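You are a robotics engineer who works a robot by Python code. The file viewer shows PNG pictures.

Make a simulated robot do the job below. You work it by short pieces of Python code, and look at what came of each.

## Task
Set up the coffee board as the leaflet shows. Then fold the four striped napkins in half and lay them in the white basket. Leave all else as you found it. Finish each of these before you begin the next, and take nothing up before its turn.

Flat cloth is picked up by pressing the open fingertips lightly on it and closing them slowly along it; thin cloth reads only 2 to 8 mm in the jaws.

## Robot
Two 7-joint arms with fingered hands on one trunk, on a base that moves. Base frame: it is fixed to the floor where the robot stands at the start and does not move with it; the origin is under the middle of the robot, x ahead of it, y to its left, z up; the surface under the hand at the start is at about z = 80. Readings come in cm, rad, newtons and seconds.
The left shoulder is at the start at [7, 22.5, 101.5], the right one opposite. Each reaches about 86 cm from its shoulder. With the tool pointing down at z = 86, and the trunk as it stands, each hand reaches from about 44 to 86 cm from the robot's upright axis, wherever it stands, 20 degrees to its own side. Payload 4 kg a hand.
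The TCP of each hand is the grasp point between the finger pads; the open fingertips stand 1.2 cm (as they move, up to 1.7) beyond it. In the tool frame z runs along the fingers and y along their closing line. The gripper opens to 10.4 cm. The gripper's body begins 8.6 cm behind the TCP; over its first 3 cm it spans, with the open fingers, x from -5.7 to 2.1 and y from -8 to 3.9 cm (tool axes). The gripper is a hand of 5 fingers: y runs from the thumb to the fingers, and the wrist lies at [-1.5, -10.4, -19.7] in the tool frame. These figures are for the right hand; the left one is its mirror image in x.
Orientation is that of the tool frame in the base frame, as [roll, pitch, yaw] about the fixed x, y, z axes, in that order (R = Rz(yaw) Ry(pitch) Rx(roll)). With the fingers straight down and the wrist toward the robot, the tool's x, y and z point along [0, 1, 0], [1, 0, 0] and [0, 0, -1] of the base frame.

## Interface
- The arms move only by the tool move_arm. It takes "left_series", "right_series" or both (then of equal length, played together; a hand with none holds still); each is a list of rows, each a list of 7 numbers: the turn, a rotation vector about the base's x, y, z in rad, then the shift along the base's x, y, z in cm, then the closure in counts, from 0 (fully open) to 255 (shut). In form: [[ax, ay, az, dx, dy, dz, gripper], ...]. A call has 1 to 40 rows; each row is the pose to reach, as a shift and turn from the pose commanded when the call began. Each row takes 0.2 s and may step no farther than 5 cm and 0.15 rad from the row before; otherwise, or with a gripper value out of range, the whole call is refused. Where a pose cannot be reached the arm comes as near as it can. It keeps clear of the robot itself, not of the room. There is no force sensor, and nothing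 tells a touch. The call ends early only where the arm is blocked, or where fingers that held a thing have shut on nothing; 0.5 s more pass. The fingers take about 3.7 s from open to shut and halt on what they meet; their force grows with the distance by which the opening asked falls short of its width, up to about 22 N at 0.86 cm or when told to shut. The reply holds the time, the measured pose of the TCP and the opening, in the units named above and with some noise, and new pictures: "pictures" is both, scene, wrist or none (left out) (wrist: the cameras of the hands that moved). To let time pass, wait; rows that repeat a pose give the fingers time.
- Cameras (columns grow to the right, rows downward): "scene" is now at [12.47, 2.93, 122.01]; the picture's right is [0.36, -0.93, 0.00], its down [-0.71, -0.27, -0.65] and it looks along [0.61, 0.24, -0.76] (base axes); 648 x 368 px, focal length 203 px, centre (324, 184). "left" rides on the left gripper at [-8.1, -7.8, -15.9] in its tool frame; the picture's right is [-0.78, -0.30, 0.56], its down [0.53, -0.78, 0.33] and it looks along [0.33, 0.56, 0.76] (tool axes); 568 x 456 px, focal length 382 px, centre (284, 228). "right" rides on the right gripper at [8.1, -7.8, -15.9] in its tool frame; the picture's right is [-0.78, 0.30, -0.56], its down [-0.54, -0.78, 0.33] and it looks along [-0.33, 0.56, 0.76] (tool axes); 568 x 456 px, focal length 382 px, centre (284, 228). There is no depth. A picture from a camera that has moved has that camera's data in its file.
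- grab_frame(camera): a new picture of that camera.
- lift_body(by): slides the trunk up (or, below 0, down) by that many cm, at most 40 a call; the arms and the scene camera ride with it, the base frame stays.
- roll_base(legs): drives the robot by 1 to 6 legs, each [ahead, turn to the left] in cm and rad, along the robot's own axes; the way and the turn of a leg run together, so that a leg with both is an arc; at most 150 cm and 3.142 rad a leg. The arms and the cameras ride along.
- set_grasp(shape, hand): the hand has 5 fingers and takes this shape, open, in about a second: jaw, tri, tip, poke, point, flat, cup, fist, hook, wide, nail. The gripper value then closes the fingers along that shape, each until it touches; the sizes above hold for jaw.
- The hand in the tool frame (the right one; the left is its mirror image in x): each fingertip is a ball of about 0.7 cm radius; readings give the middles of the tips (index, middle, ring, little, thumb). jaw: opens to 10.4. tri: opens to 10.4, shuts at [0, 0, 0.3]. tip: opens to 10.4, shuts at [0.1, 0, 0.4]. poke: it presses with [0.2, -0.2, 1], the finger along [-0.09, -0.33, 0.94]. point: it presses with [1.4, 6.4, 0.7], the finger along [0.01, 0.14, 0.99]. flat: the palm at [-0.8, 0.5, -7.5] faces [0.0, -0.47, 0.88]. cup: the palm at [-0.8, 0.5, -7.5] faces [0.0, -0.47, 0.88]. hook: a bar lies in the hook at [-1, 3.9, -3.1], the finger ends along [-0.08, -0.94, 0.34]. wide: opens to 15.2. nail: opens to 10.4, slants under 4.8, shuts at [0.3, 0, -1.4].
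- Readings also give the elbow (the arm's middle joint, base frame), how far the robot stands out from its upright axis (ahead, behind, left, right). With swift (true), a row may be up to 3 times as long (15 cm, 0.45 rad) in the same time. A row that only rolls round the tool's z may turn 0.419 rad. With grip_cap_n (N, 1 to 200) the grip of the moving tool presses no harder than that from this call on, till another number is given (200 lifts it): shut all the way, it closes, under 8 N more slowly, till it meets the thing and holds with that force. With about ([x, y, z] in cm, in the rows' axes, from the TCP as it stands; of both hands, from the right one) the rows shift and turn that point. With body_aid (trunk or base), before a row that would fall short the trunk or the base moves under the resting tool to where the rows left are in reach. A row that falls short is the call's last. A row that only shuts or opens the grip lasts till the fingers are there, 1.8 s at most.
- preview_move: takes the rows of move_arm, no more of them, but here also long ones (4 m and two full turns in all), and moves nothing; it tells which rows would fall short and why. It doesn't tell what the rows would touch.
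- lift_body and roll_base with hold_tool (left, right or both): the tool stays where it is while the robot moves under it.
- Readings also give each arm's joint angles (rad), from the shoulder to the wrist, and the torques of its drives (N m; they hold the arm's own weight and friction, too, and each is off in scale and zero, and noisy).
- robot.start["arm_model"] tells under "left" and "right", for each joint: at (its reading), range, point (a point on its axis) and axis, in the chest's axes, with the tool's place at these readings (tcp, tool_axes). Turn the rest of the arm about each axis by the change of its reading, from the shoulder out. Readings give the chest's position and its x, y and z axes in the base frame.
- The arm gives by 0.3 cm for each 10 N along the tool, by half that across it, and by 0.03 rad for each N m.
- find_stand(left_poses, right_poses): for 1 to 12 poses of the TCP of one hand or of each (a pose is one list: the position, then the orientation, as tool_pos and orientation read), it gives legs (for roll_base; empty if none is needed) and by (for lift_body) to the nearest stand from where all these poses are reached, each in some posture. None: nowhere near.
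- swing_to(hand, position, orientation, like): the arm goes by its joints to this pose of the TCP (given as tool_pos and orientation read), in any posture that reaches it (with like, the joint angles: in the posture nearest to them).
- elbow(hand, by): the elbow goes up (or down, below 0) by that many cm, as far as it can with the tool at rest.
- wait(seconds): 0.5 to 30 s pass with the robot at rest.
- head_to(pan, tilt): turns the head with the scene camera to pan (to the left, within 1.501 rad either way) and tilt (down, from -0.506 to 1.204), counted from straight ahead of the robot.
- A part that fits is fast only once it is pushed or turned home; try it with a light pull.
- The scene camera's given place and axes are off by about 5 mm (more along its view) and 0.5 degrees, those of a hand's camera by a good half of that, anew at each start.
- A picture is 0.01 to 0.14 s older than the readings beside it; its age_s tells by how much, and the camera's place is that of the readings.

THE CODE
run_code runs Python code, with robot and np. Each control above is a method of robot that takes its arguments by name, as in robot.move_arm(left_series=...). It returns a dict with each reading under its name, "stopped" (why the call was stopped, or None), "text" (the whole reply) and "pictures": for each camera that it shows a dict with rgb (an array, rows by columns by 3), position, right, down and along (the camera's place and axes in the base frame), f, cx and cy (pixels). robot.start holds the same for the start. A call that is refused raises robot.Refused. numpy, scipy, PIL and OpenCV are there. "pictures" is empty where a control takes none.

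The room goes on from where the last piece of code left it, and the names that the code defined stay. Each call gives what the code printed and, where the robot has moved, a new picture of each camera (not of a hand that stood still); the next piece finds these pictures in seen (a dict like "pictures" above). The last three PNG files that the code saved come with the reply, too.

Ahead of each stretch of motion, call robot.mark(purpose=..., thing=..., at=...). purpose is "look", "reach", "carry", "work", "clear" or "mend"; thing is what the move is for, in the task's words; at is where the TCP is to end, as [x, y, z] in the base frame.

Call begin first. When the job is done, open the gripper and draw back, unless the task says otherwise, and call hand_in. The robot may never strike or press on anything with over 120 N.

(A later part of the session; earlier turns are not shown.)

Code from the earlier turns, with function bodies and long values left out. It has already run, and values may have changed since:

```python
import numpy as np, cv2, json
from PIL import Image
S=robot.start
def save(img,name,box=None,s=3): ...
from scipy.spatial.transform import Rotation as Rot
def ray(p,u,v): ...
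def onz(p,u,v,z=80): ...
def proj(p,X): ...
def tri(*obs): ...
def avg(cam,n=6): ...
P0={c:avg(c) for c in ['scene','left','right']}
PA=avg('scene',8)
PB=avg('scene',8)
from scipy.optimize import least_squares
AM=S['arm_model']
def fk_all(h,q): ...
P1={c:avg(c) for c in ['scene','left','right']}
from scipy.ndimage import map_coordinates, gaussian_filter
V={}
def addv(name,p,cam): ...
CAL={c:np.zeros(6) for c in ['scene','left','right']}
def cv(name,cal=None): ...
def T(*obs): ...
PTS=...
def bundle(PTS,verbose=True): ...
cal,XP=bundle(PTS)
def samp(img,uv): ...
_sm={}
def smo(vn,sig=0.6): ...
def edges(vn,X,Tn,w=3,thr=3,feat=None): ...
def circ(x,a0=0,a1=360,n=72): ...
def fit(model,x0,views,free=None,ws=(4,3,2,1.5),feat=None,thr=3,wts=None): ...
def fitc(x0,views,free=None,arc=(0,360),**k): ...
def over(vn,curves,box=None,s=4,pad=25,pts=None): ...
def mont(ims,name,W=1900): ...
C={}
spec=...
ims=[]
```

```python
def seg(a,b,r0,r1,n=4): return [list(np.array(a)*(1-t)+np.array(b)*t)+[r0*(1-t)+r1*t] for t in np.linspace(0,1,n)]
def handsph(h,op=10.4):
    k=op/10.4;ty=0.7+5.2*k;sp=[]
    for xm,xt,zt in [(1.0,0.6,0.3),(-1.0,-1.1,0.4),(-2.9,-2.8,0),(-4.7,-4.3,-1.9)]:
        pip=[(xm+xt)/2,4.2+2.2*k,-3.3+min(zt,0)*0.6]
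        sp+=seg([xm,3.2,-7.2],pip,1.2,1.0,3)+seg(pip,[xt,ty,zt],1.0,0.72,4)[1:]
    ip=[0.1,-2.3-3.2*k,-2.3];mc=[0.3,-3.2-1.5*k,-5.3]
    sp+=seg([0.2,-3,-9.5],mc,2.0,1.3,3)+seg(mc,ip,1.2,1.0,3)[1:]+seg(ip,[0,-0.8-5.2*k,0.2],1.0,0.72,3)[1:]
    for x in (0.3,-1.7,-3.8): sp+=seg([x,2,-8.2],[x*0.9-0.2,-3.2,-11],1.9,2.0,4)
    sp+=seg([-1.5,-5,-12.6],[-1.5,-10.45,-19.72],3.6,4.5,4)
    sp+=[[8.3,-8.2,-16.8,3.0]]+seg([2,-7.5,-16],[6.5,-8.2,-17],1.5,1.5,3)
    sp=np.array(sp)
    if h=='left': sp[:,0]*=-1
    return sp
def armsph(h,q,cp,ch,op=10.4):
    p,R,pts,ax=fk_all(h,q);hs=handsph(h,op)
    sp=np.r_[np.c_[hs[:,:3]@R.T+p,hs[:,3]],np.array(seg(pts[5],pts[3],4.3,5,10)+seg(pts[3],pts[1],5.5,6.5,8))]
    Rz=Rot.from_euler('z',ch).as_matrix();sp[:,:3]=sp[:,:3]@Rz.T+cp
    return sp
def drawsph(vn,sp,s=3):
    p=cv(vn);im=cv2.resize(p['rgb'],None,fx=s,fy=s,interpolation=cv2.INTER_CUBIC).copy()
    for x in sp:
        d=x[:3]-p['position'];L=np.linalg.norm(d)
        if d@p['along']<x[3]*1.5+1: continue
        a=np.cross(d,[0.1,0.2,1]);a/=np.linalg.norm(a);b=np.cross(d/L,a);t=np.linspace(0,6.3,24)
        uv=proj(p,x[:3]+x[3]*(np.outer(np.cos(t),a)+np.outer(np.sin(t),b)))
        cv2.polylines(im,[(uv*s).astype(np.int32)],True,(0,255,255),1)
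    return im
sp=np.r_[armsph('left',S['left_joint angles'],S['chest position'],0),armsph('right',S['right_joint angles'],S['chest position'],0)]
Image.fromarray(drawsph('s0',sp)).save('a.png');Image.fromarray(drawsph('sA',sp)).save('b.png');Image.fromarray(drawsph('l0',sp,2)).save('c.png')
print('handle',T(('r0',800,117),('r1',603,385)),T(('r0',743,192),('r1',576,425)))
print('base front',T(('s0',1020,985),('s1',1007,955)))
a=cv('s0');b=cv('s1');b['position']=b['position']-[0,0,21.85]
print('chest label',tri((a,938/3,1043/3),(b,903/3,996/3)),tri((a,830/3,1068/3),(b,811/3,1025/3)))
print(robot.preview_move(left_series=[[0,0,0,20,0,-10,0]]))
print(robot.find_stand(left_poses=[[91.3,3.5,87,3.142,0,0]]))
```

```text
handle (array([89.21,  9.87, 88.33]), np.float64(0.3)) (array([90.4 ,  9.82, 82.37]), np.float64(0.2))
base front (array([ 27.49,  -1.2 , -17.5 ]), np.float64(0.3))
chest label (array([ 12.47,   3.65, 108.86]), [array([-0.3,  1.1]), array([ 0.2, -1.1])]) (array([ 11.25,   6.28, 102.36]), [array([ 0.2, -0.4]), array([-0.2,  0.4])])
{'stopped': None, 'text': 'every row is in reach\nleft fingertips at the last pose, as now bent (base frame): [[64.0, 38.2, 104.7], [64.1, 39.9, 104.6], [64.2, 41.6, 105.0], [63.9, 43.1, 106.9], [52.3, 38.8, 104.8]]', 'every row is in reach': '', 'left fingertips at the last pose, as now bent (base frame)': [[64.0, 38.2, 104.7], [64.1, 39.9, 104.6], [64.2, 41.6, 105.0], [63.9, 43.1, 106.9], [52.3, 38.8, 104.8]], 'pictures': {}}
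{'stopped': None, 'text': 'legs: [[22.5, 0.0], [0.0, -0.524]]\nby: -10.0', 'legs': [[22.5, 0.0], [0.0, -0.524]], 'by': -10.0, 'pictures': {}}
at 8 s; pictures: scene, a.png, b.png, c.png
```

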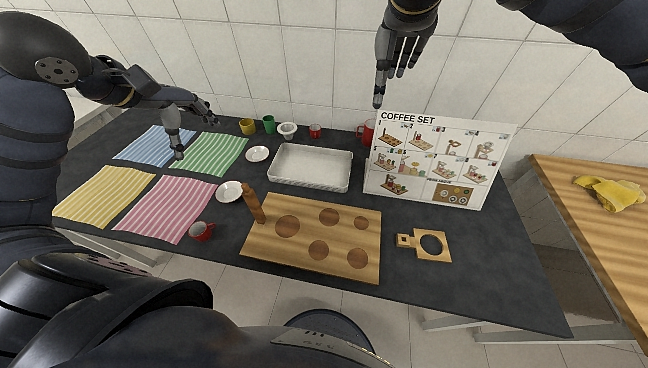

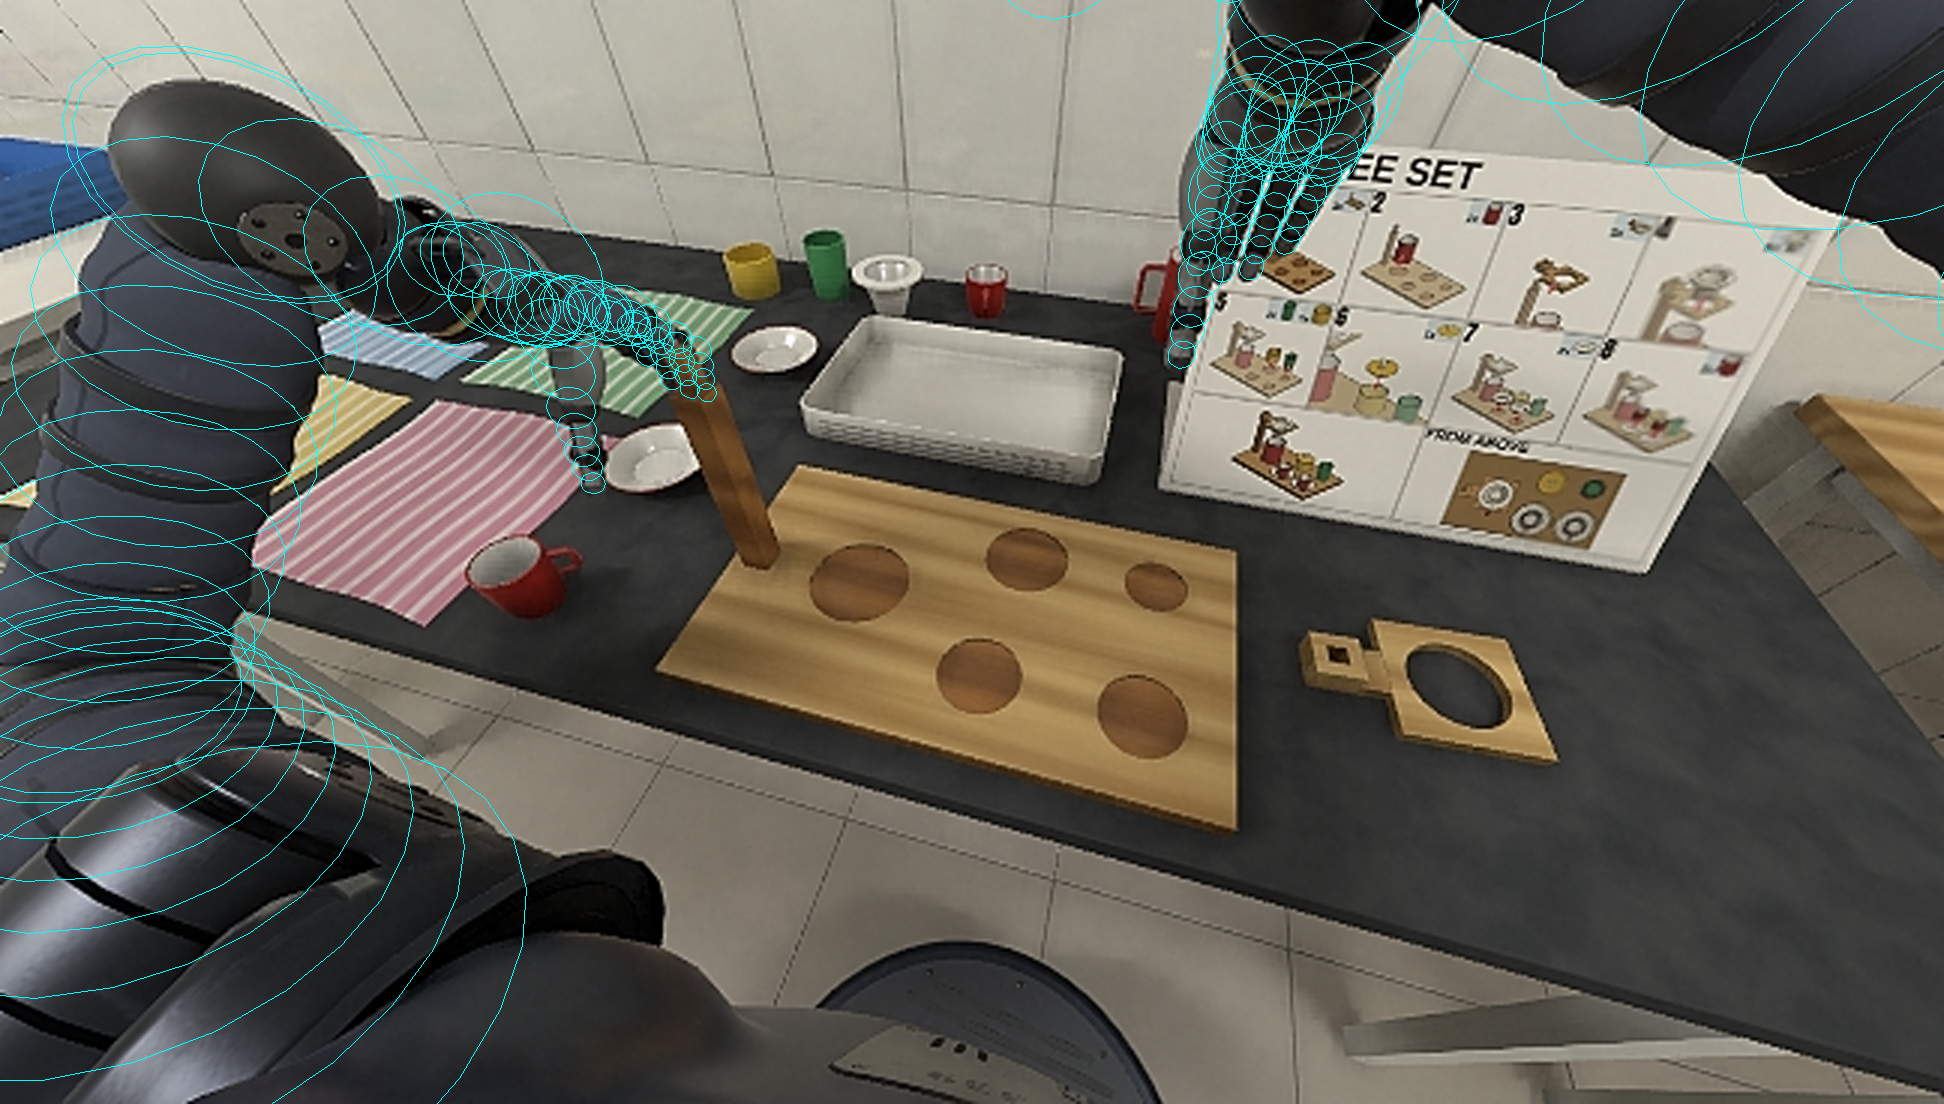

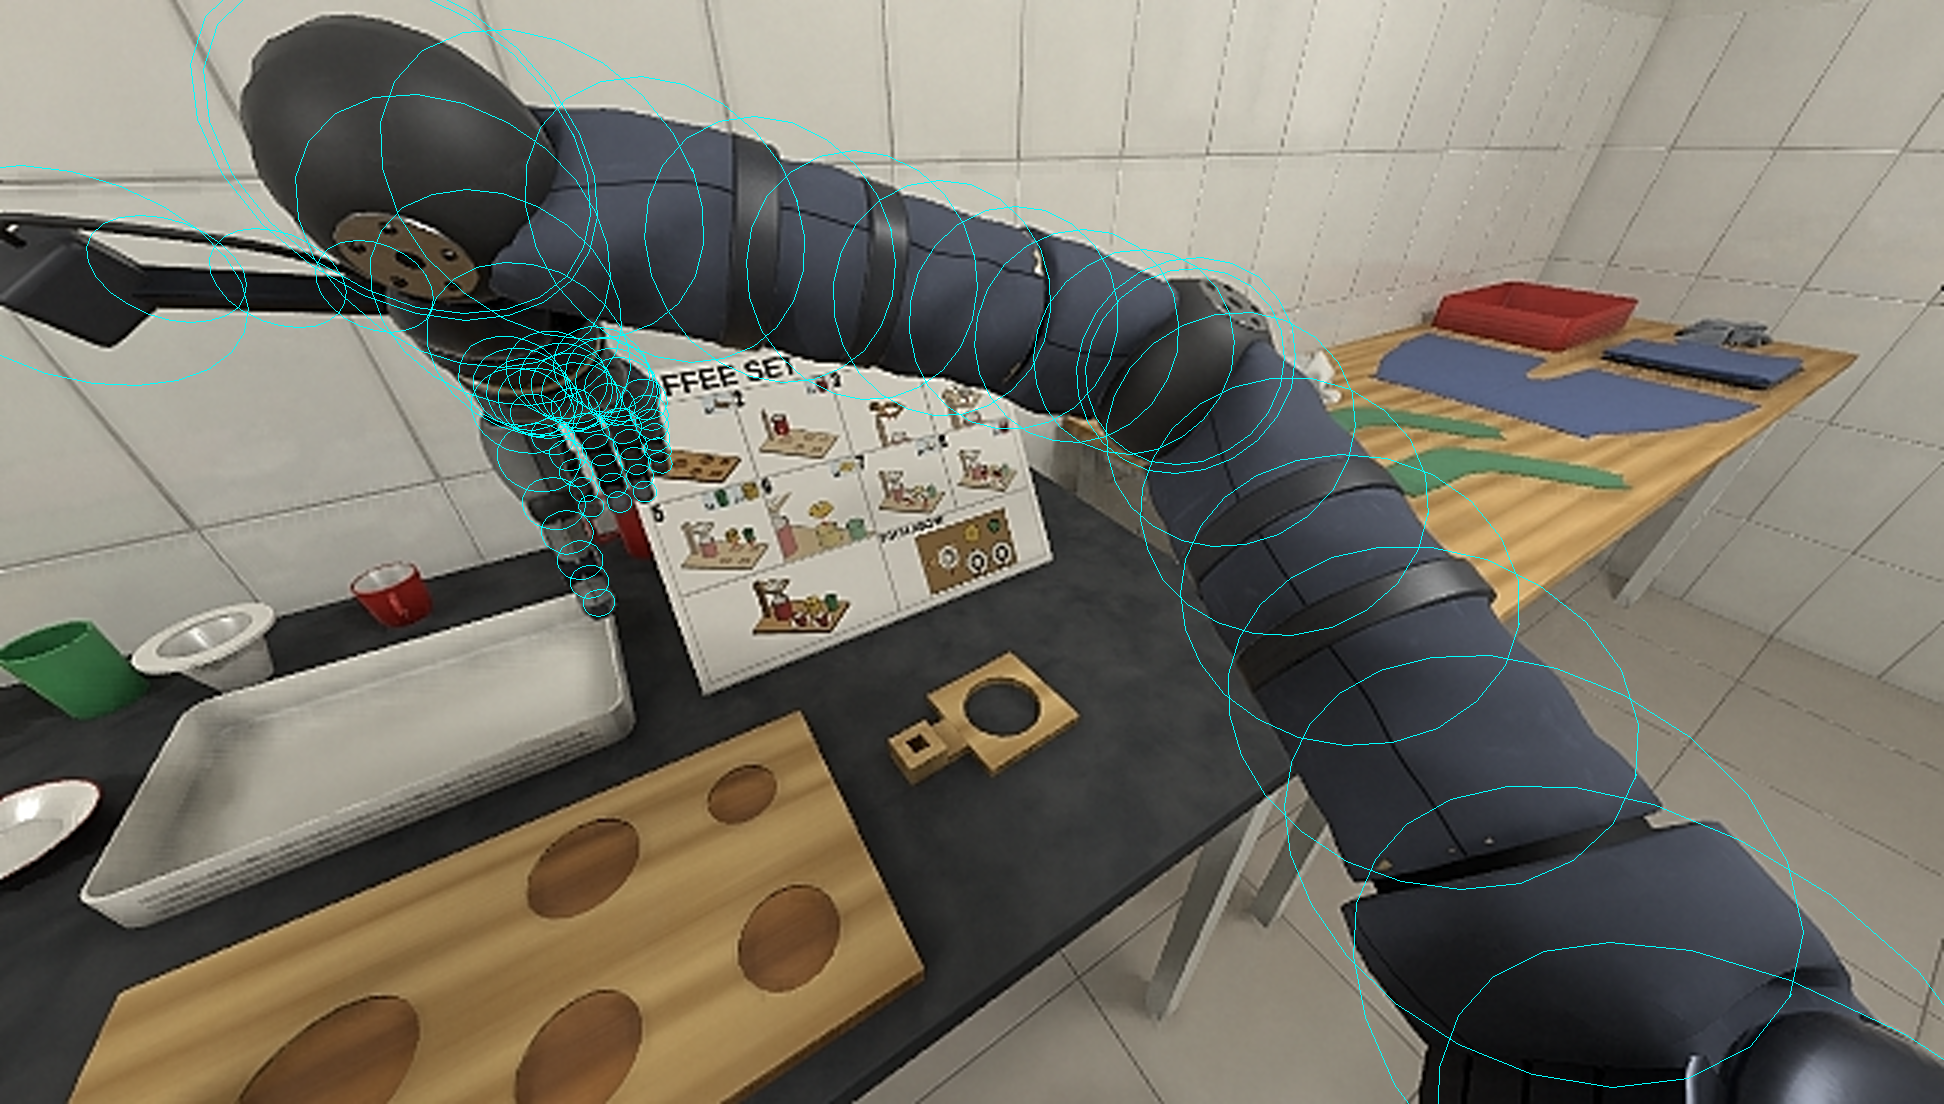

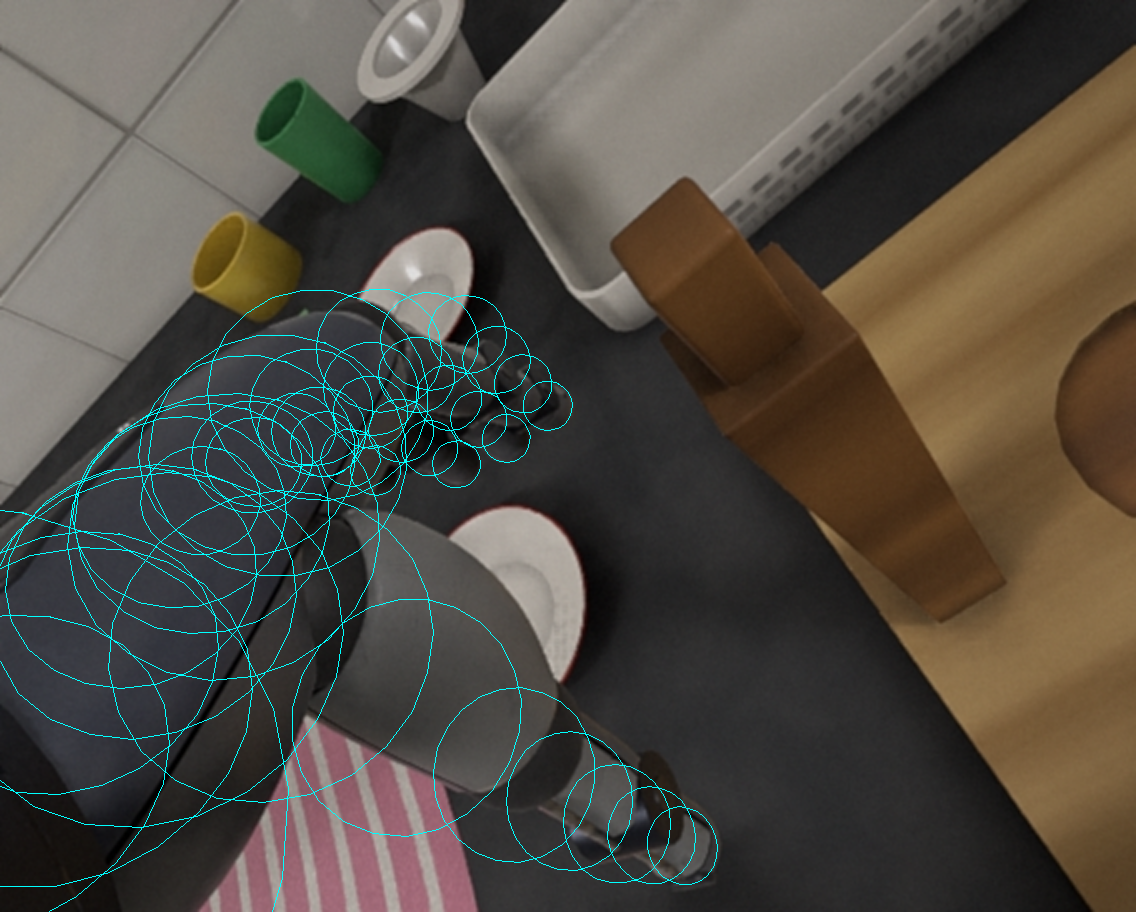

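```python
def Rz(a): return Rot.from_euler('z',a).as_matrix()
def Rt(phi,lean=0,pitch=0):
    # phi: direction thumb->fingers (deg); lean>0: top of hand toward -x_tool; pitch>0: top of hand toward the thumb side
    R0=np.array([[0,1,0],[1,0,0],[0,0,-1.]])
    return Rz(np.radians(phi))@R0@Rot.from_euler('y',lean,degrees=True).as_matrix()@Rot.from_euler('x',-pitch,degrees=True).as_matrix()
def eul(R): return Rot.from_matrix(R).as_euler('xyz').tolist()
def swv(h,pts):
    s,e,w=pts[1],pts[3],pts[5];d=(w-s)/np.linalg.norm(w-s);o=np.array([0,1. if h=='left' else -1.,0])
    sg=1 if h=='left' else -1
    a=np.cross([0,0,1.],d)*sg
    if np.linalg.norm(a)<0.2: a=o
    a=a-d*(a@d);a/=np.linalg.norm(a);b=np.cross(d,a)*sg
    return np.degrees(np.arctan2((e-s)@b,(e-s)@a))   # 0: out to the side, +90: up
def ik(h,p,R,base,cz,sw,q0=None):
    Rb=Rz(base[2]);pl=Rb.T@(np.array(p)-[base[0],base[1],cz]);Rl=Rb.T@R;rg=np.array(AM[h]['range'])
    def res(q):
        a,B,pts,_=fk_all(h,q)
        return np.r_[a-pl,20*Rot.from_matrix(B@Rl.T).as_rotvec(),0.02*((swv(h,pts)-sw+180)%360-180)]
    q0=np.clip(AM[h]['at'] if q0 is None else q0,rg[:,0]+0.03,rg[:,1]-0.03)
    o=least_squares(res,q0,bounds=(rg[:,0]+0.02,rg[:,1]-0.02),max_nfev=60)
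    return o.x,np.linalg.norm(o.fun[:6]),swv(h,fk_all(h,o.x)[2])
def sd_box(P,c,hs,R=np.eye(3)):
    d=np.abs((P-c)@R)-hs;return np.linalg.norm(np.maximum(d,0),axis=1)+np.minimum(d.max(1),0)
def sd_cyl(P,c,r,z0,z1):
    d=np.stack([np.linalg.norm(P[:,:2]-np.array(c)[:2],axis=1)-r,np.abs(P[:,2]-(z0+z1)/2)-(z1-z0)/2],1)
    return np.linalg.norm(np.maximum(d,0),axis=1)+np.minimum(d.max(1),0)
TA=0.103;RT=Rz(TA)
lx=XP['lBR']-XP['lBL'];lw=np.linalg.norm(lx);lx/=lw;lz=XP['lTL']-XP['lBL'];lh=np.linalg.norm(lz);lz-=lx*(lz@lx);lz/=np.linalg.norm(lz)
ENV={'table':lambda P:sd_box(P,np.array([24.8,5.75,0])+RT@[37.3,30,78.4],[37.3,95,1.5],RT),
'wall':lambda P:(np.array([99.6,3.8,0])-P)@RT[:,0],
'leaflet':lambda P:sd_box(P,XP['lBL']+lx*lw/2+lz*lh/2,[lw/2,0.4,lh/2],np.stack([lx,np.cross(lz,lx),lz],1)),
'post':lambda P:sd_box(P,np.array([37.7,31.5,91]),[1.3,1.3,11],RT),
'basket':lambda P:sd_box(P,np.array([66,24,82]),[11,16.5,2.2],RT),
'board':lambda P:sd_box(P,np.array([39.3,13.4,80.7]),[12.1,21,0.8],RT)}
def cyl(c,r,z0,z1): return lambda P:sd_cyl(P,c,r,z0,z1)
ENV.update(pot=cyl(C['pot'],4,80,89.7),cup2=cyl(C['cup2'],3,80,85.2),drip=cyl(C['drip'],4.8,80,85.4),green=cyl(C['green'],2.8,80,87.5),yellow=cyl(C['yellow'],3.4,80,85),sau1=cyl(C['sau1'],5.2,80,81.9),sau2=cyl(C['sau2'],5.2,80,81.9),cup1=cyl([28,48.7],3,80,85.2))
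def clear(sp,skip=(),n=3):
    o=[]
    for k,f in ENV.items():
        if k in skip: continue
        d=f(sp[:,:3])-sp[:,3];o.append((round(float(d.min()),1),k,int(d.argmin())))
    return sorted(o)[:n]
def hclear(h,p,R,op=10.4,skip=(),n=3):
    hs=handsph(h,op);return clear(np.c_[hs[:,:3]@R.T+p,hs[:,3]],skip,n)
def test(h,p,R,base,cz,sws=(-30,0,30,60),op=10.4,skip=(),q0=None):
    for sw in sws:
        q,e,s=ik(h,p,R,base,cz,sw,q0)
        print('  sw',sw,round(s),'err',round(e,2),q,clear(armsph(h,q,[base[0],base[1],cz],base[2],op),skip))
print('now swivel',[swv(h,fk_all(h,AM[h]['at'])[2]) for h in ['left','right']], len(handsph('left')))
pp=np.array([91.3,3.5,86.5]);pl=np.array([38.3,22.9,87.7])
for h,ph,ln,b1,b2 in [('right',-110,25,(4,26,0.9),(4,26,0.0)),('right',-42,0,(4,26,1.0),(4,26,0.0)),('left',-110,25,(4,26,-1.2),(4,26,0))]:
    print(h,ph,ln,'pick');test(h,pp,Rt(ph,ln),b1,118,skip=('pot',))
    print(' place');test(h,pl,Rt(ph+81,ln),b2,130,skip=('pot',))
```

```text
now swivel [np.float64(-40.070462320073915), np.float64(2.08713290430744)] 51
right -110 25 pick
  sw -30 -27 err 0.0 [ 0.69  1.08 -0.38  0.7  -2.84  1.63 -0.76] [(1.3, 'wall', 47), (4.7, 'table', 17), (6.0, 'leaflet', 55)]
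  sw 0 0 err 0.0 [ 0.93  1.19 -1.05  0.7  -2.4   1.54 -0.62] [(1.3, 'wall', 47), (4.7, 'table', 17), (5.6, 'leaflet', 55)]
  sw 30 30 err 0.0 [ 1.41  1.2  -1.99  0.7  -1.92  1.39 -0.52] [(1.3, 'wall', 47), (4.7, 'table', 17), (6.3, 'leaflet', 55)]
  sw 60 51 err 0.02 [ 1.64  1.12 -2.55  0.7  -1.58  1.27 -0.5 ] [(1.3, 'wall', 47), (4.7, 'table', 17), (7.4, 'leaflet', 55)]
 place
  sw -30 18 err 0.21 [ 1.35  0.12 -2.43  2.2  -2.84  1.66  0.02] [(4.3, 'post', 47), (4.4, 'board', 17), (6.0, 'table', 17)]
  sw 0 19 err 0.09 [ 1.37  0.11 -2.45  2.2  -2.84  1.65  0.04] [(4.3, 'board', 17), (4.4, 'post', 47), (5.9, 'table', 17)]
  sw 30 29 err 0.0 [ 1.46 -0.01 -2.55  2.2  -2.77  1.6   0.19] [(4.3, 'board', 17), (4.4, 'post', 47), (5.9, 'table', 17)]
  sw 60 30 err 0.05 [ 1.46 -0.01 -2.55  2.2  -2.77  1.59  0.19] [(4.3, 'board', 17), (4.4, 'post', 47), (5.9, 'table', 17)]
right -42 0 pick
  sw -30 10 err 0.27 [ 2.3   1.72 -2.55  1.03 -2.18  1.06 -1.8 ] [(0.4, 'leaflet', 53), (2.6, 'wall', 2), (5.6, 'table', 11)]
  sw 0 13 err 0.08 [ 2.25  1.69 -2.55  1.01 -2.14  1.05 -1.79] [(0.7, 'leaflet', 53), (2.5, 'wall', 2), (5.5, 'table', 11)]
  sw 30 30 err 0.0 [ 0.55  1.63 -1.11  1.01 -1.92  0.92 -1.71] [(1.4, 'leaflet', 53), (2.4, 'wall', 2), (5.5, 'table', 11)]
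  sw 60 60 err 0.0 [-0.57  1.83 -0.46  1.01 -1.5   0.66 -1.66] [(2.4, 'wall', 2), (2.9, 'leaflet', 53), (5.5, 'table', 11)]
 place
  sw -30 -25 err 1.0 [ 0.67  0.68 -1.46  2.19 -2.84  1.14 -2.27] [(3.5, 'post', 1), (5.0, 'board', 11), (6.6, 'table', 11)]
  sw 0 -14 err 1.02 [ 0.9   0.67 -1.71  2.19 -2.84  1.1  -2.07] [(3.5, 'post', 1), (5.0, 'board', 11), (6.6, 'table', 11)]
  sw 30 -3 err 1.11 [ 1.09  0.62 -1.91  2.19 -2.84  1.07 -1.89] [(3.4, 'post', 1), (5.0, 'board', 11), (6.6, 'table', 11)]
  sw 60 5 err 1.24 [ 1.24  0.56 -2.07  2.19 -2.84  1.04 -1.73] [(3.4, 'post', 1), (5.0, 'board', 11), (6.6, 'table', 11)]
left -110 25 pick
  sw -30 -30 err 0.0 [ 0.85  1.09 -0.43  0.44  1.72 -1.13 -1.87] [(4.9, 'wall', 30), (5.4, 'table', 5), (6.7, 'post', 65)]
  sw 0 0 err 0.0 [ 1.03  1.17 -1.11  0.44  2.26 -1.02 -1.93] [(4.9, 'wall', 30), (5.4, 'table', 5), (7.6, 'post', 65)]
  sw 30 30 err 0.0 [ 1.31  1.18 -1.88  0.44  2.84 -0.96 -2.04] [(4.9, 'wall', 30), (5.4, 'table', 5), (8.7, 'post', 65)]
  sw 60 31 err 0.04 [ 1.32  1.18 -1.9   0.44  2.84 -0.96 -2.04] [(4.9, 'wall', 30), (5.3, 'table', 5), (8.8, 'post', 65)]
 place
  sw -30 -30 err 0.0 [ 0.81  0.15 -1.8   1.97  0.02 -1.81  1.14] [(3.8, 'post', 55), (5.0, 'board', 5), (6.6, 'table', 5)]
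  sw 0 0 err 0.0 [ 1.2  -0.01 -2.14  1.97  0.38 -1.73  1.59] [(4.7, 'post', 30), (5.0, 'board', 5), (6.6, 'table', 5)]
  sw 30 30 err 0.0 [ 1.53 -0.29 -2.4   1.97  0.67 -1.5   1.98] [(4.7, 'post', 30), (5.0, 'board', 5), (6.6, 'table', 5)]
  sw 60 39 err 0.04 [ 1.62 -0.38 -2.47  1.97  0.74 -1.41  2.08] [(4.7, 'post', 30), (5.0, 'board', 5), (6.6, 'table', 5)]
at 8 s; pictures: none, as the robot has not moved
```

```python
from scipy.spatial.transform import Slerp
from scipy.interpolate import PchipInterpolator
ST={}
def upd(r):
    ST.update({k:v for k,v in r.items() if k not in('pictures','text')});return r
def pose(h): return np.array(ST[h+'_tool_pos'],float),Rot.from_euler('xyz',ST[h+'_orientation']).as_matrix()
def basep():
    a=ST['chest axes'][0];c=ST['chest position'];return (c[0],c[1],float(np.arctan2(a[1],a[0]))),c[2]
def rep(hs=('left','right')):
    b,cz=basep();print('t',ST['time_s'],'stopped',ST['stopped'],'base',np.round(b,3),'cz',cz)
    for h in hs:
        p,R=pose(h);q=ST[h+'_joint angles']
        print(h,p,'phi',round(np.degrees(np.arctan2(R[1,1],R[0,1])),1),'z',R[:,2],'w',ST[h+'_gripper_width'],'q',np.array(q),'elb',ST[h+'_elbow'],'sw',round(swv(h,fk_all(h,q)[2])))
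        print('   tq',ST[h+'_joint torques'],clear(armsph(h,q,ST['chest position'],b[2],ST[h+'_gripper_width'])))
robot.mark(purpose='reach',thing='red pot',at=[91.3,3.5,86.5])
r=upd(robot.roll_base(legs=[[0,-1.723],[-26.3,0],[0,0.523]]))
r=upd(robot.head_to(pan=1.0,tilt=0.7))
rep();print(ST['robot x, y, heading'],ST['stands out'])
addv('s2',avg('scene'),'scene');addv('l2',avg('left'),'left');addv('r2',avg('right'),'right')
save(V['s2']['rgb'],'s.png',s=3)
```

```text
t 18.0 stopped None base [ 4.57 25.77 -1.22] cz 123.33
left [ 54.27   3.45 115.01] phi -69.6 z [-0. -0. -1.] w 10.37 q [ 0.13  1.21  0.57  2.31  1.36 -1.8   0.52] elb [58.5, 35.1, 113.1] sw -40
   tq [5.59, 11.01, 4.67, -0.64, -0.46, 0.71, 0.05] [(10.8, 'post', 64), (17.8, 'leaflet', 23), (23.4, 'basket', 61)]
right [ 24.96 -20.83 125.66] phi -69.6 z [ 0. -0. -1.] w 10.37 q [ 1.95  0.23 -1.32  1.64 -1.83  1.77 -1.78] elb [-8.7, -18.8, 135.8] sw 2
   tq [12.36, 2.07, 8.78, -4.58, -0.59, -0.22, 0.11] [(44.2, 'board', 30), (44.7, 'table', 11), (51.6, 'post', 68)]
[4.37, 25.6, -1.224] [58.0, 27.0, 61.0, 34.0]
at 18 s; pictures: scene, right, left, s.png
```

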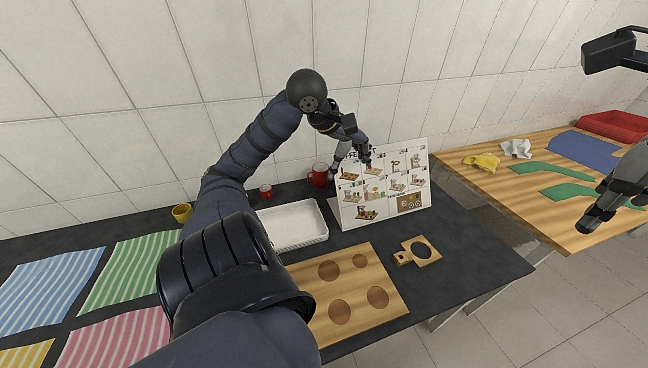

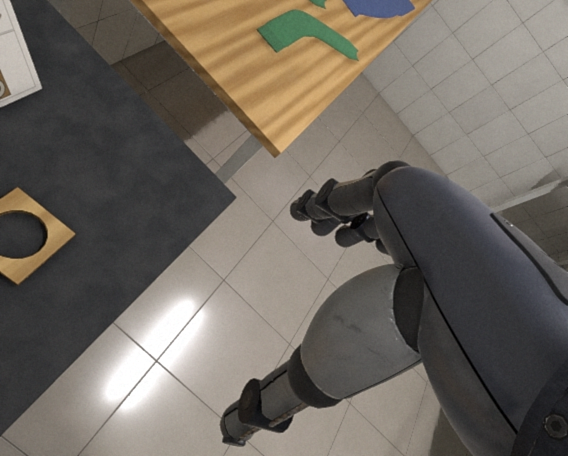

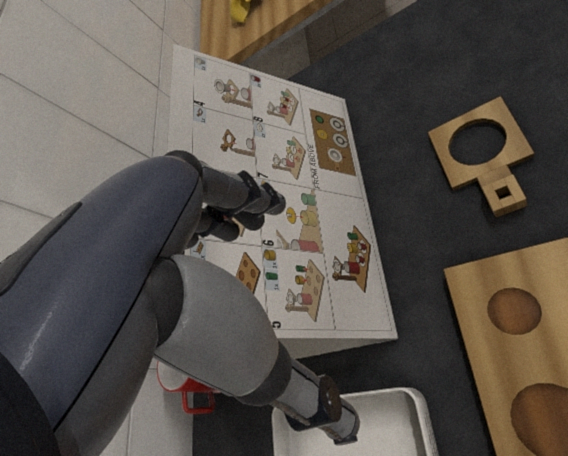

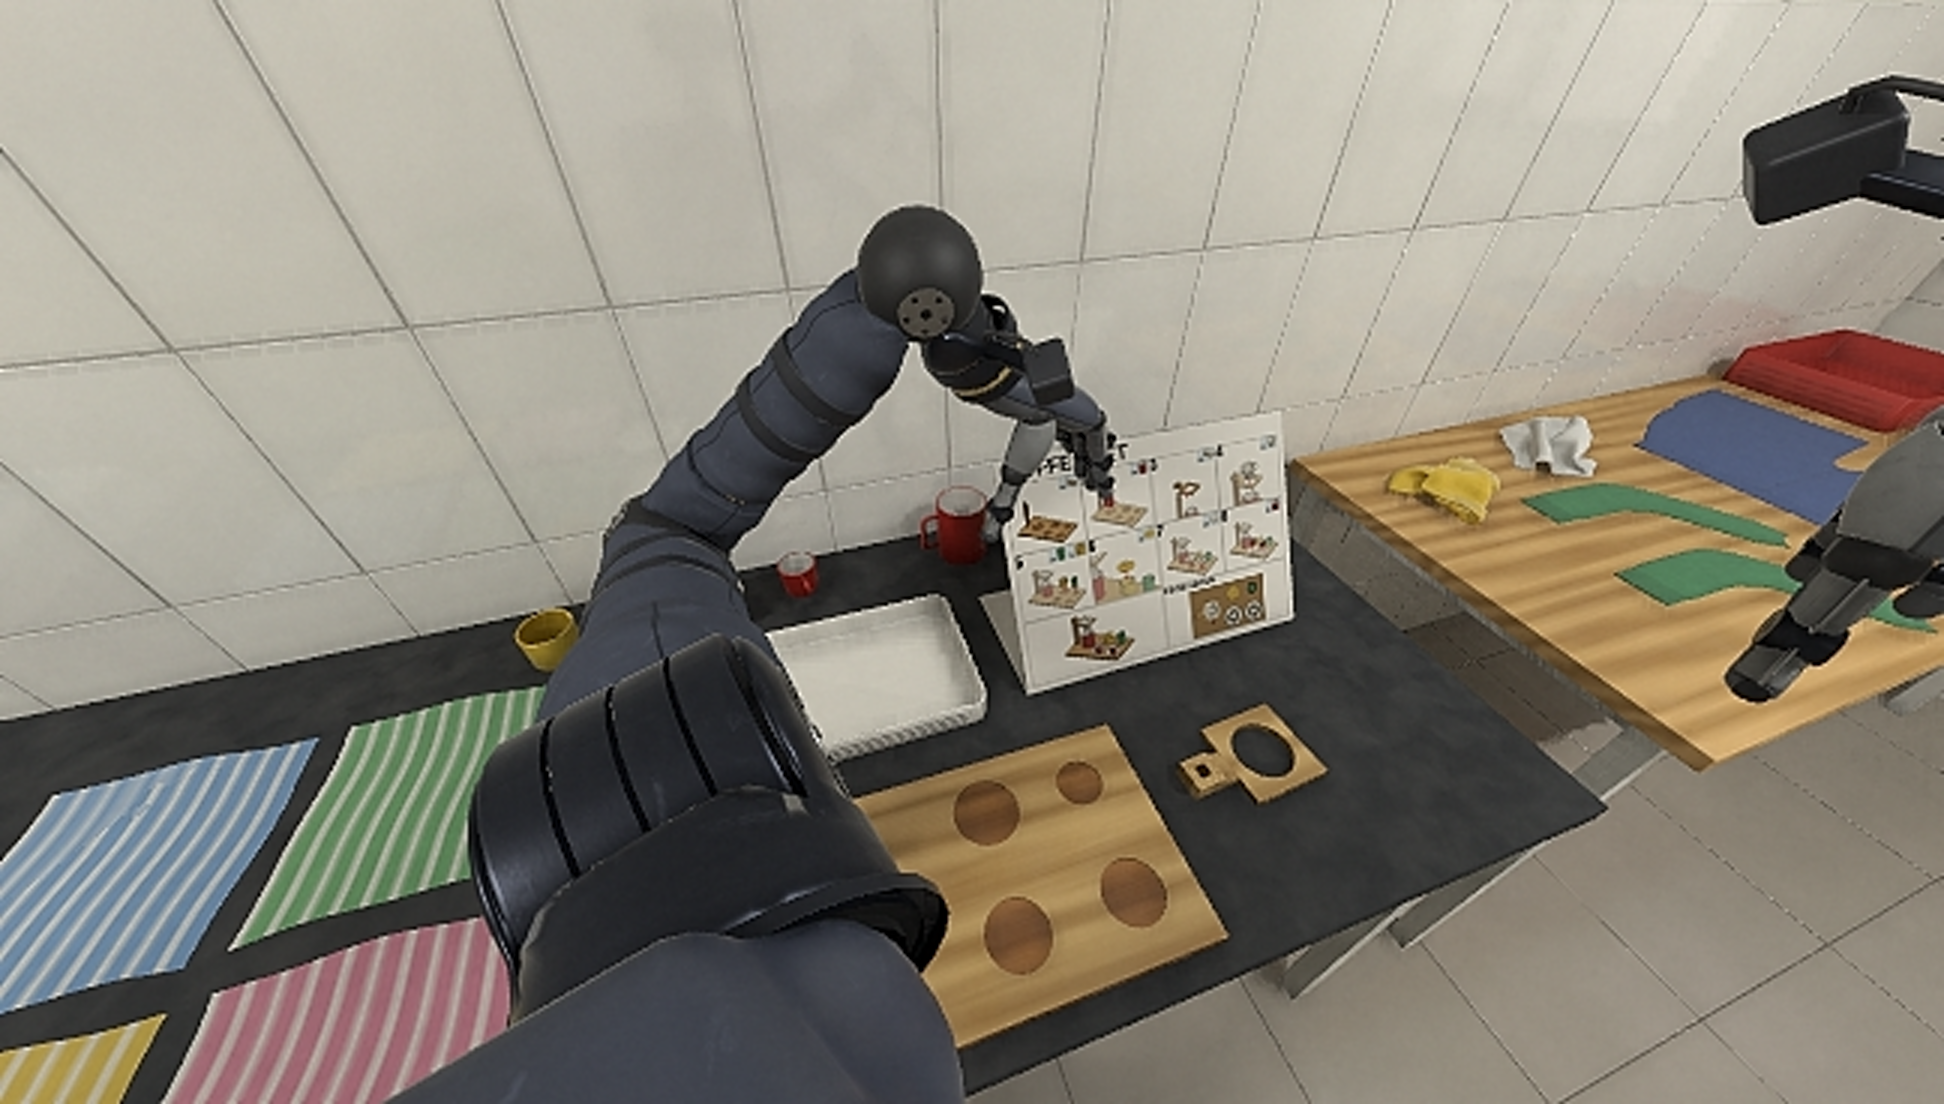

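```python
def rect(vn,o,ex,ey,w,h,s=30):
    u,v=np.meshgrid(np.arange(0,w,1/s),np.arange(0,h,1/s));X=o+u[...,None]*ex+v[...,None]*ey
    uv=proj(cv(vn),X).astype(np.float32)-0.5
    return cv2.remap(V[vn]['rgb'],uv[...,0],uv[...,1],cv2.INTER_CUBIC)
Image.fromarray(rect('l2',XP['lBL']+lz*lh,lx,-lz,43,31,s=40)).save('leaf.png')
for n in ['rY','rG','rS1','rS2','ring']:
    print(n,C[n],[ (vn,fitc(C[n],[vn],free=[0,1,3],ws=(5,4,3,2))[0]) for vn in ['s2','l2'] if not(vn=='l2' and n in('rS1','rS2'))])
mont([over('l2',[circ(C[n],n=36)[0] for n in ['rY','rG','ring','pot']],box=[0,0,568,456],s=3)],'m.png')
```

```text
rY [45.88 10.53 81.49  3.58] [('s2', array([45.84, 10.64, 81.49,  3.59])), ('l2', array([45.68, 10.74, 81.49,  3.58]))]
rG [46.9  -0.45 81.39  2.59] [('s2', array([46.85, -0.36, 81.39,  2.6 ])), ('l2', array([46.68, -0.29, 81.39,  2.59]))]
rS1 [33.62 10.46 81.77  3.18] [('s2', array([33.68, 10.61, 81.77,  3.19]))]
rS2 [34.63 -1.42 82.04  3.16] [('s2', array([34.7 , -1.23, 82.04,  3.17]))]
ring [ 46.03 -23.1   81.06   3.51] [('s2', array([ 46.1 , -22.95,  81.06,   3.51])), ('l2', array([ 46.17, -22.98,  81.06,   3.51]))]
at 18 s; pictures: leaf.png, m.png
```

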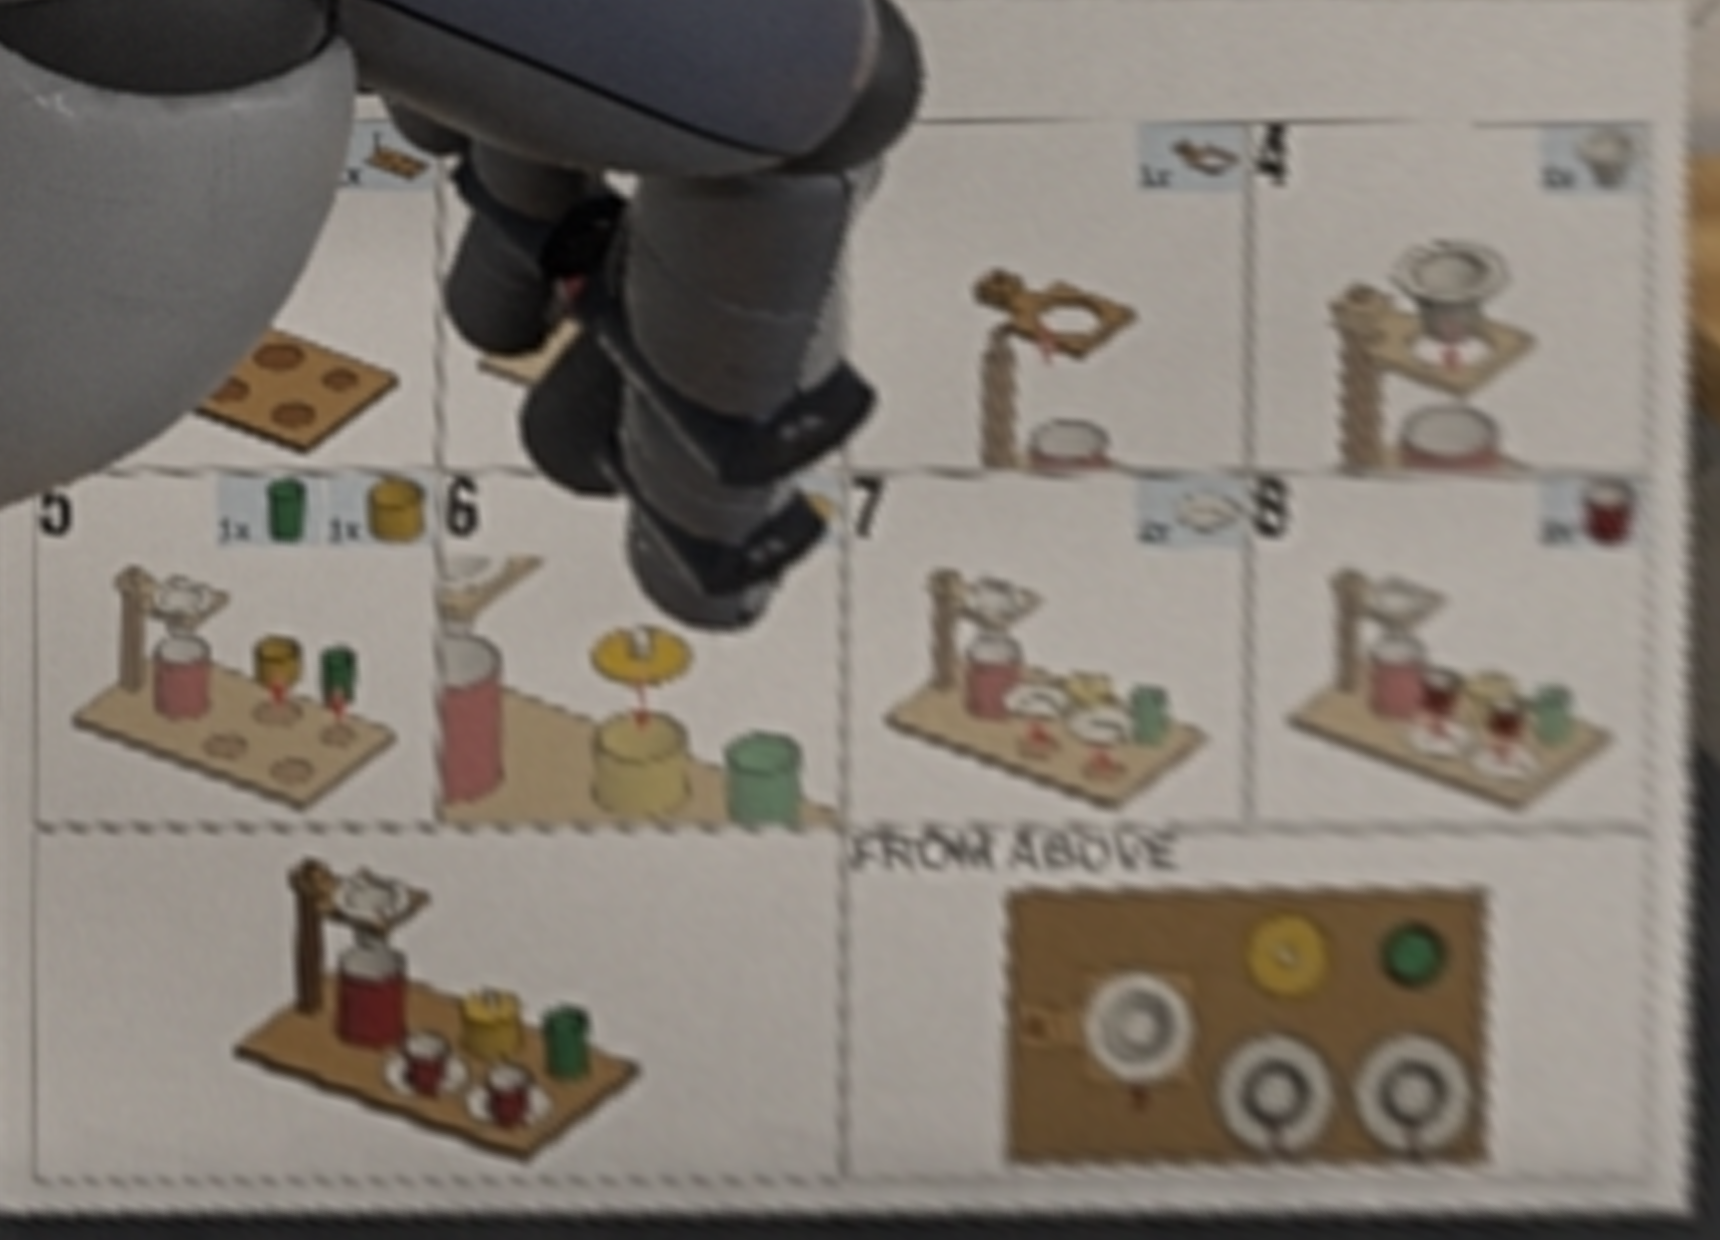

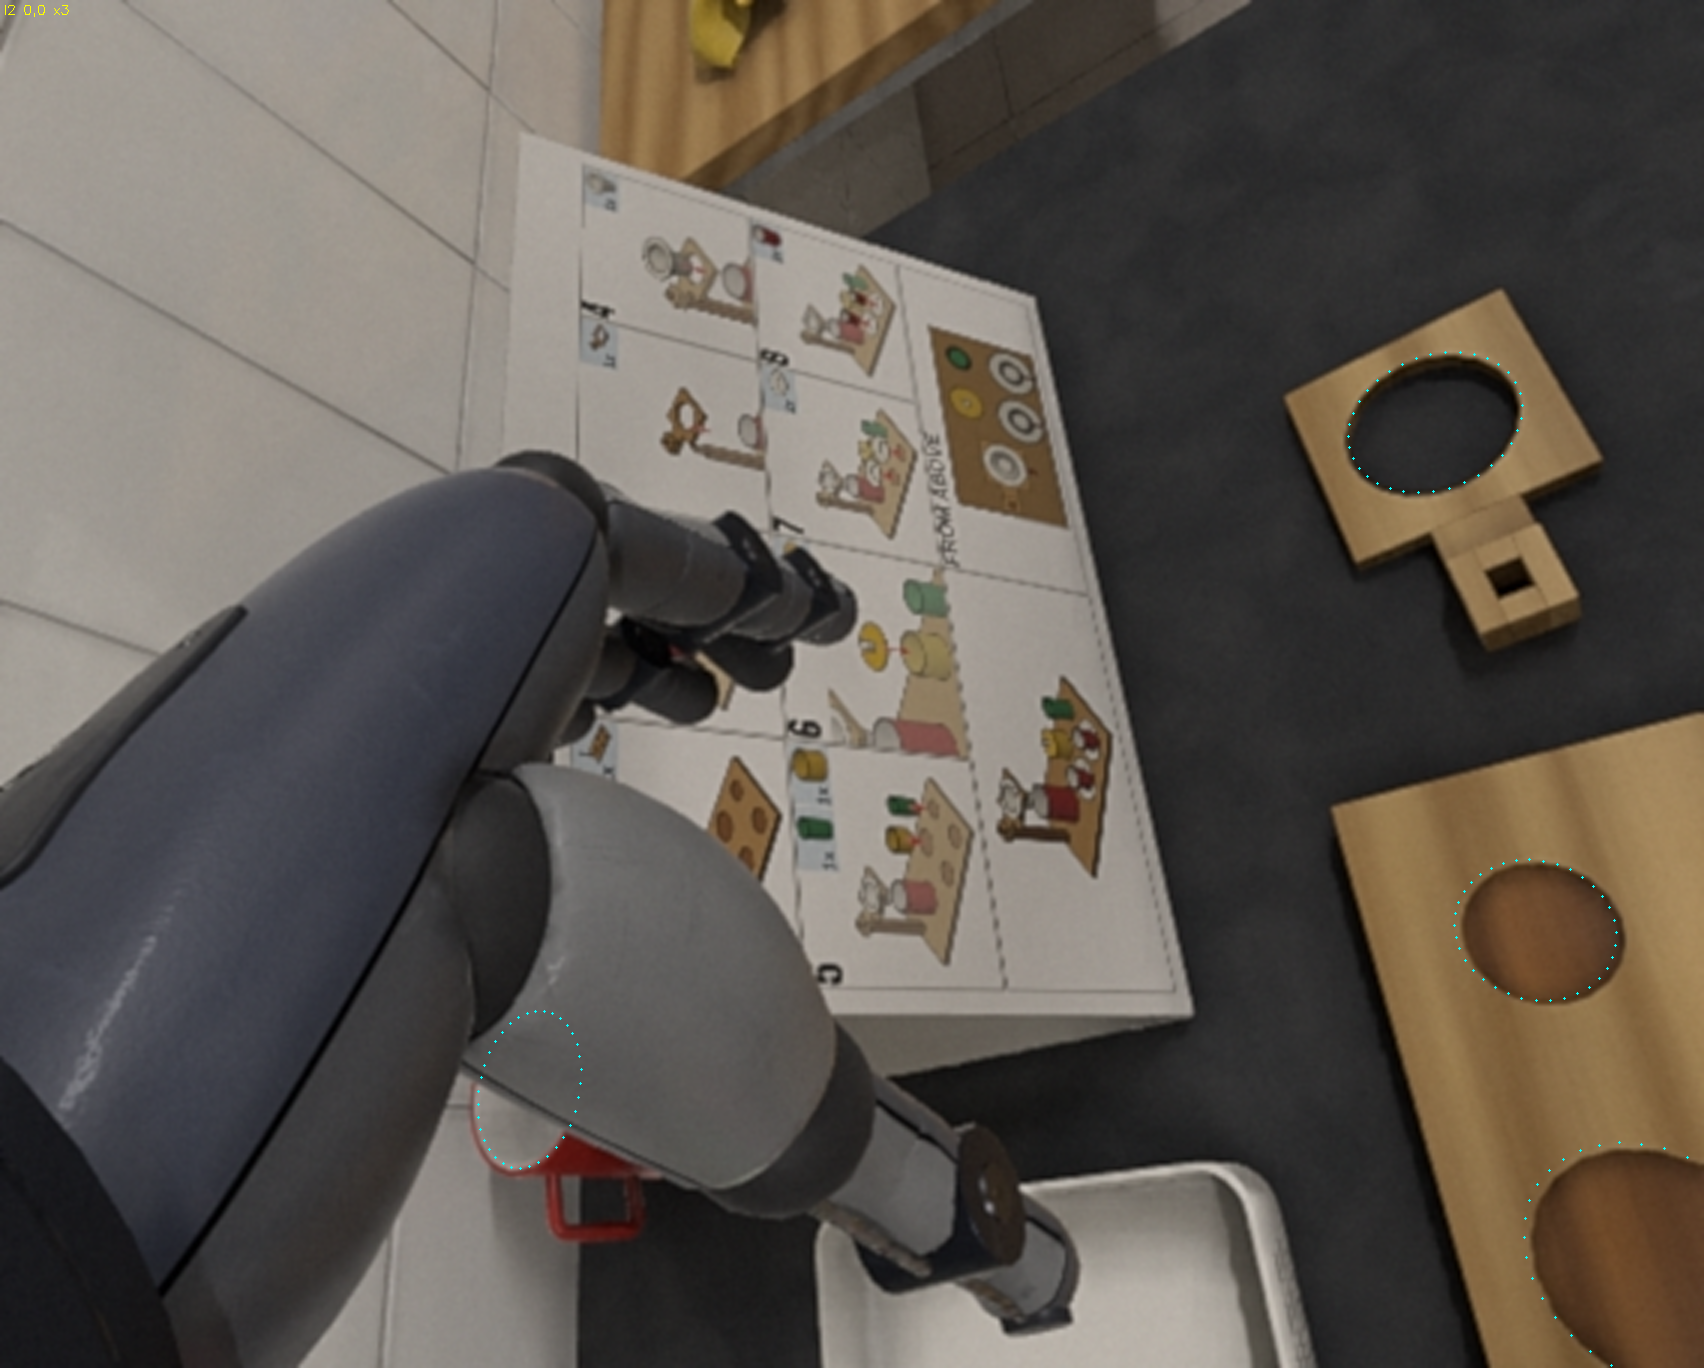

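```python
from scipy.interpolate import CubicSpline
GR={'left':0,'right':0};LOG=[]
def path(p0,R0,g0,wps,v=4.0,w=0.12,ease=(1,1),n=None):
    P=[np.array(p0,float)];RV=[np.zeros(3)];G=[g0];Rl=R0
    for p,R,g in wps:
        P.append(np.array(p,float));R=Rl if R is None else R;Rl=R;RV.append(Rot.from_matrix(R@R0.T).as_rotvec());G.append(G[-1] if g is None else g)
    P=np.array(P);RV=np.array(RV)
    s=np.r_[0,np.cumsum(np.maximum(np.maximum(np.linalg.norm(np.diff(P,axis=0),axis=1)/v,np.linalg.norm(np.diff(RV,axis=0),axis=1)/w),1e-3))]
    f=PchipInterpolator(s,np.c_[P,RV,G])
    ss=np.linspace(0,s[-1],400);Y=f(ss);d=np.maximum(np.maximum(np.linalg.norm(np.diff(Y[:,:3],axis=0),axis=1)/v,np.linalg.norm(np.diff(Y[:,3:6],axis=0),axis=1)/w),1e-7);L=np.r_[0,np.cumsum(d)]
    def prof(n):
        k=np.arange(n)+0.5;sp=np.ones(n)
        if ease[0]: sp=np.minimum(sp,(k+0.3)/2.0)
        if ease[1]: sp=np.minimum(sp,(n-k+0.2)/2.5)
        return sp
    if n is None:
        n=1
        while prof(n).sum()<L[-1]: n+=1
    u=np.cumsum(prof(n));u=u/u[-1]*L[-1]
    Y=f(np.interp(u,L,ss))
    return [(y[:3],Rot.from_rotvec(y[3:6]).as_matrix()@R0,float(np.clip(y[6],0,255))) for y in Y]
def rows(tr,p0,R0): return [list(Rot.from_matrix(R@R0.T).as_rotvec())+list(p-p0)+[int(round(g))] for p,R,g in tr]
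def opn(g): return 10.4*(1-g/255)
def simul(h,tr,skip=(),sw=None,every=2,held=None,op=None):
    b,cz=basep();q=np.array(ST[h+'_joint angles']);sw0=swv(h,fk_all(h,q)[2]);worst=[];emax=0
    idx=sorted(set(list(range(0,len(tr),every))+[len(tr)-1]))
    for i in idx:
        p,R,g=tr[i];q,e,s=ik(h,p,R,b,cz,sw0 if sw is None else sw,q);emax=max(emax,e)
        sp=armsph(h,q,[b[0],b[1],cz],b[2],op or opn(g))
        if held is not None: sp=np.r_[sp,np.c_[held[:,:3]@R.T+p,held[:,3]]]
        worst+=[c+(i,) for c in clear(sp,skip,2)]
    seenk={};[seenk.setdefault(c[1],c) for c in sorted(worst)]
    print('sim',h,'rows',len(tr),'ikerr',round(emax,2),'q',q,list(seenk.values())[:4])
def go(h,wps,do=True,skip=(),sw=None,held=None,op=None,hold=0,sim=True,kw={},**k):
    p0,R0=pose(h);tr=path(p0,R0,GR[h],wps,**k);tr+=[tr[-1]]*hold;rw=rows(tr,p0,R0)
    if sim: simul(h,tr,skip,sw,held=held,op=op)
    if not do:
        print(robot.preview_move(**{h+'_series':rw[:40]})['text'].split('\n'+h+' fingertips')[0]);return
    for i in range(0,len(tr),40):
        if i: p0,R0=tr[i-1][:2];rw=rows(tr,p0,R0)
        r=upd(robot.move_arm(**{h+'_series':rw[i:i+40]},**kw))
        if r['stopped']: print('STOPPED',r['stopped']);break
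    GR[h]=tr[-1][2];p,R=pose(h)
    print('off',p-tr[-1][0],np.degrees(Rot.from_matrix(R@tr[-1][1].T).as_rotvec()));rep([h]);return r
Rp=Rt(-110,25)
wp=[([72,11,114],Rt(-92,12),0),([86,8,104],Rp,0),([90,4,97],Rp,0)]
go('left',wp,do=False);go('left',wp,do=False,sw=0)
```

```text
sim left rows 14 ikerr 0.0 q [ 0.51  1.14  0.07  0.81  1.49 -1.25 -1.63] [(3.9, 'leaflet', 5, 8), (6.1, 'wall', 30, 13), (6.4, 'pot', 5, 13), (10.6, 'post', 64, 8)]
every row is in reach
sim left rows 14 ikerr 0.19 q [-1.13  1.79  0.55  0.83  2.84 -0.82 -1.94] [(3.9, 'leaflet', 5, 8), (6.2, 'wall', 30, 13), (6.5, 'pot', 5, 13), (13.8, 'post', 65, 4)]
every row is in reach
at 18 s; pictures: scene
```

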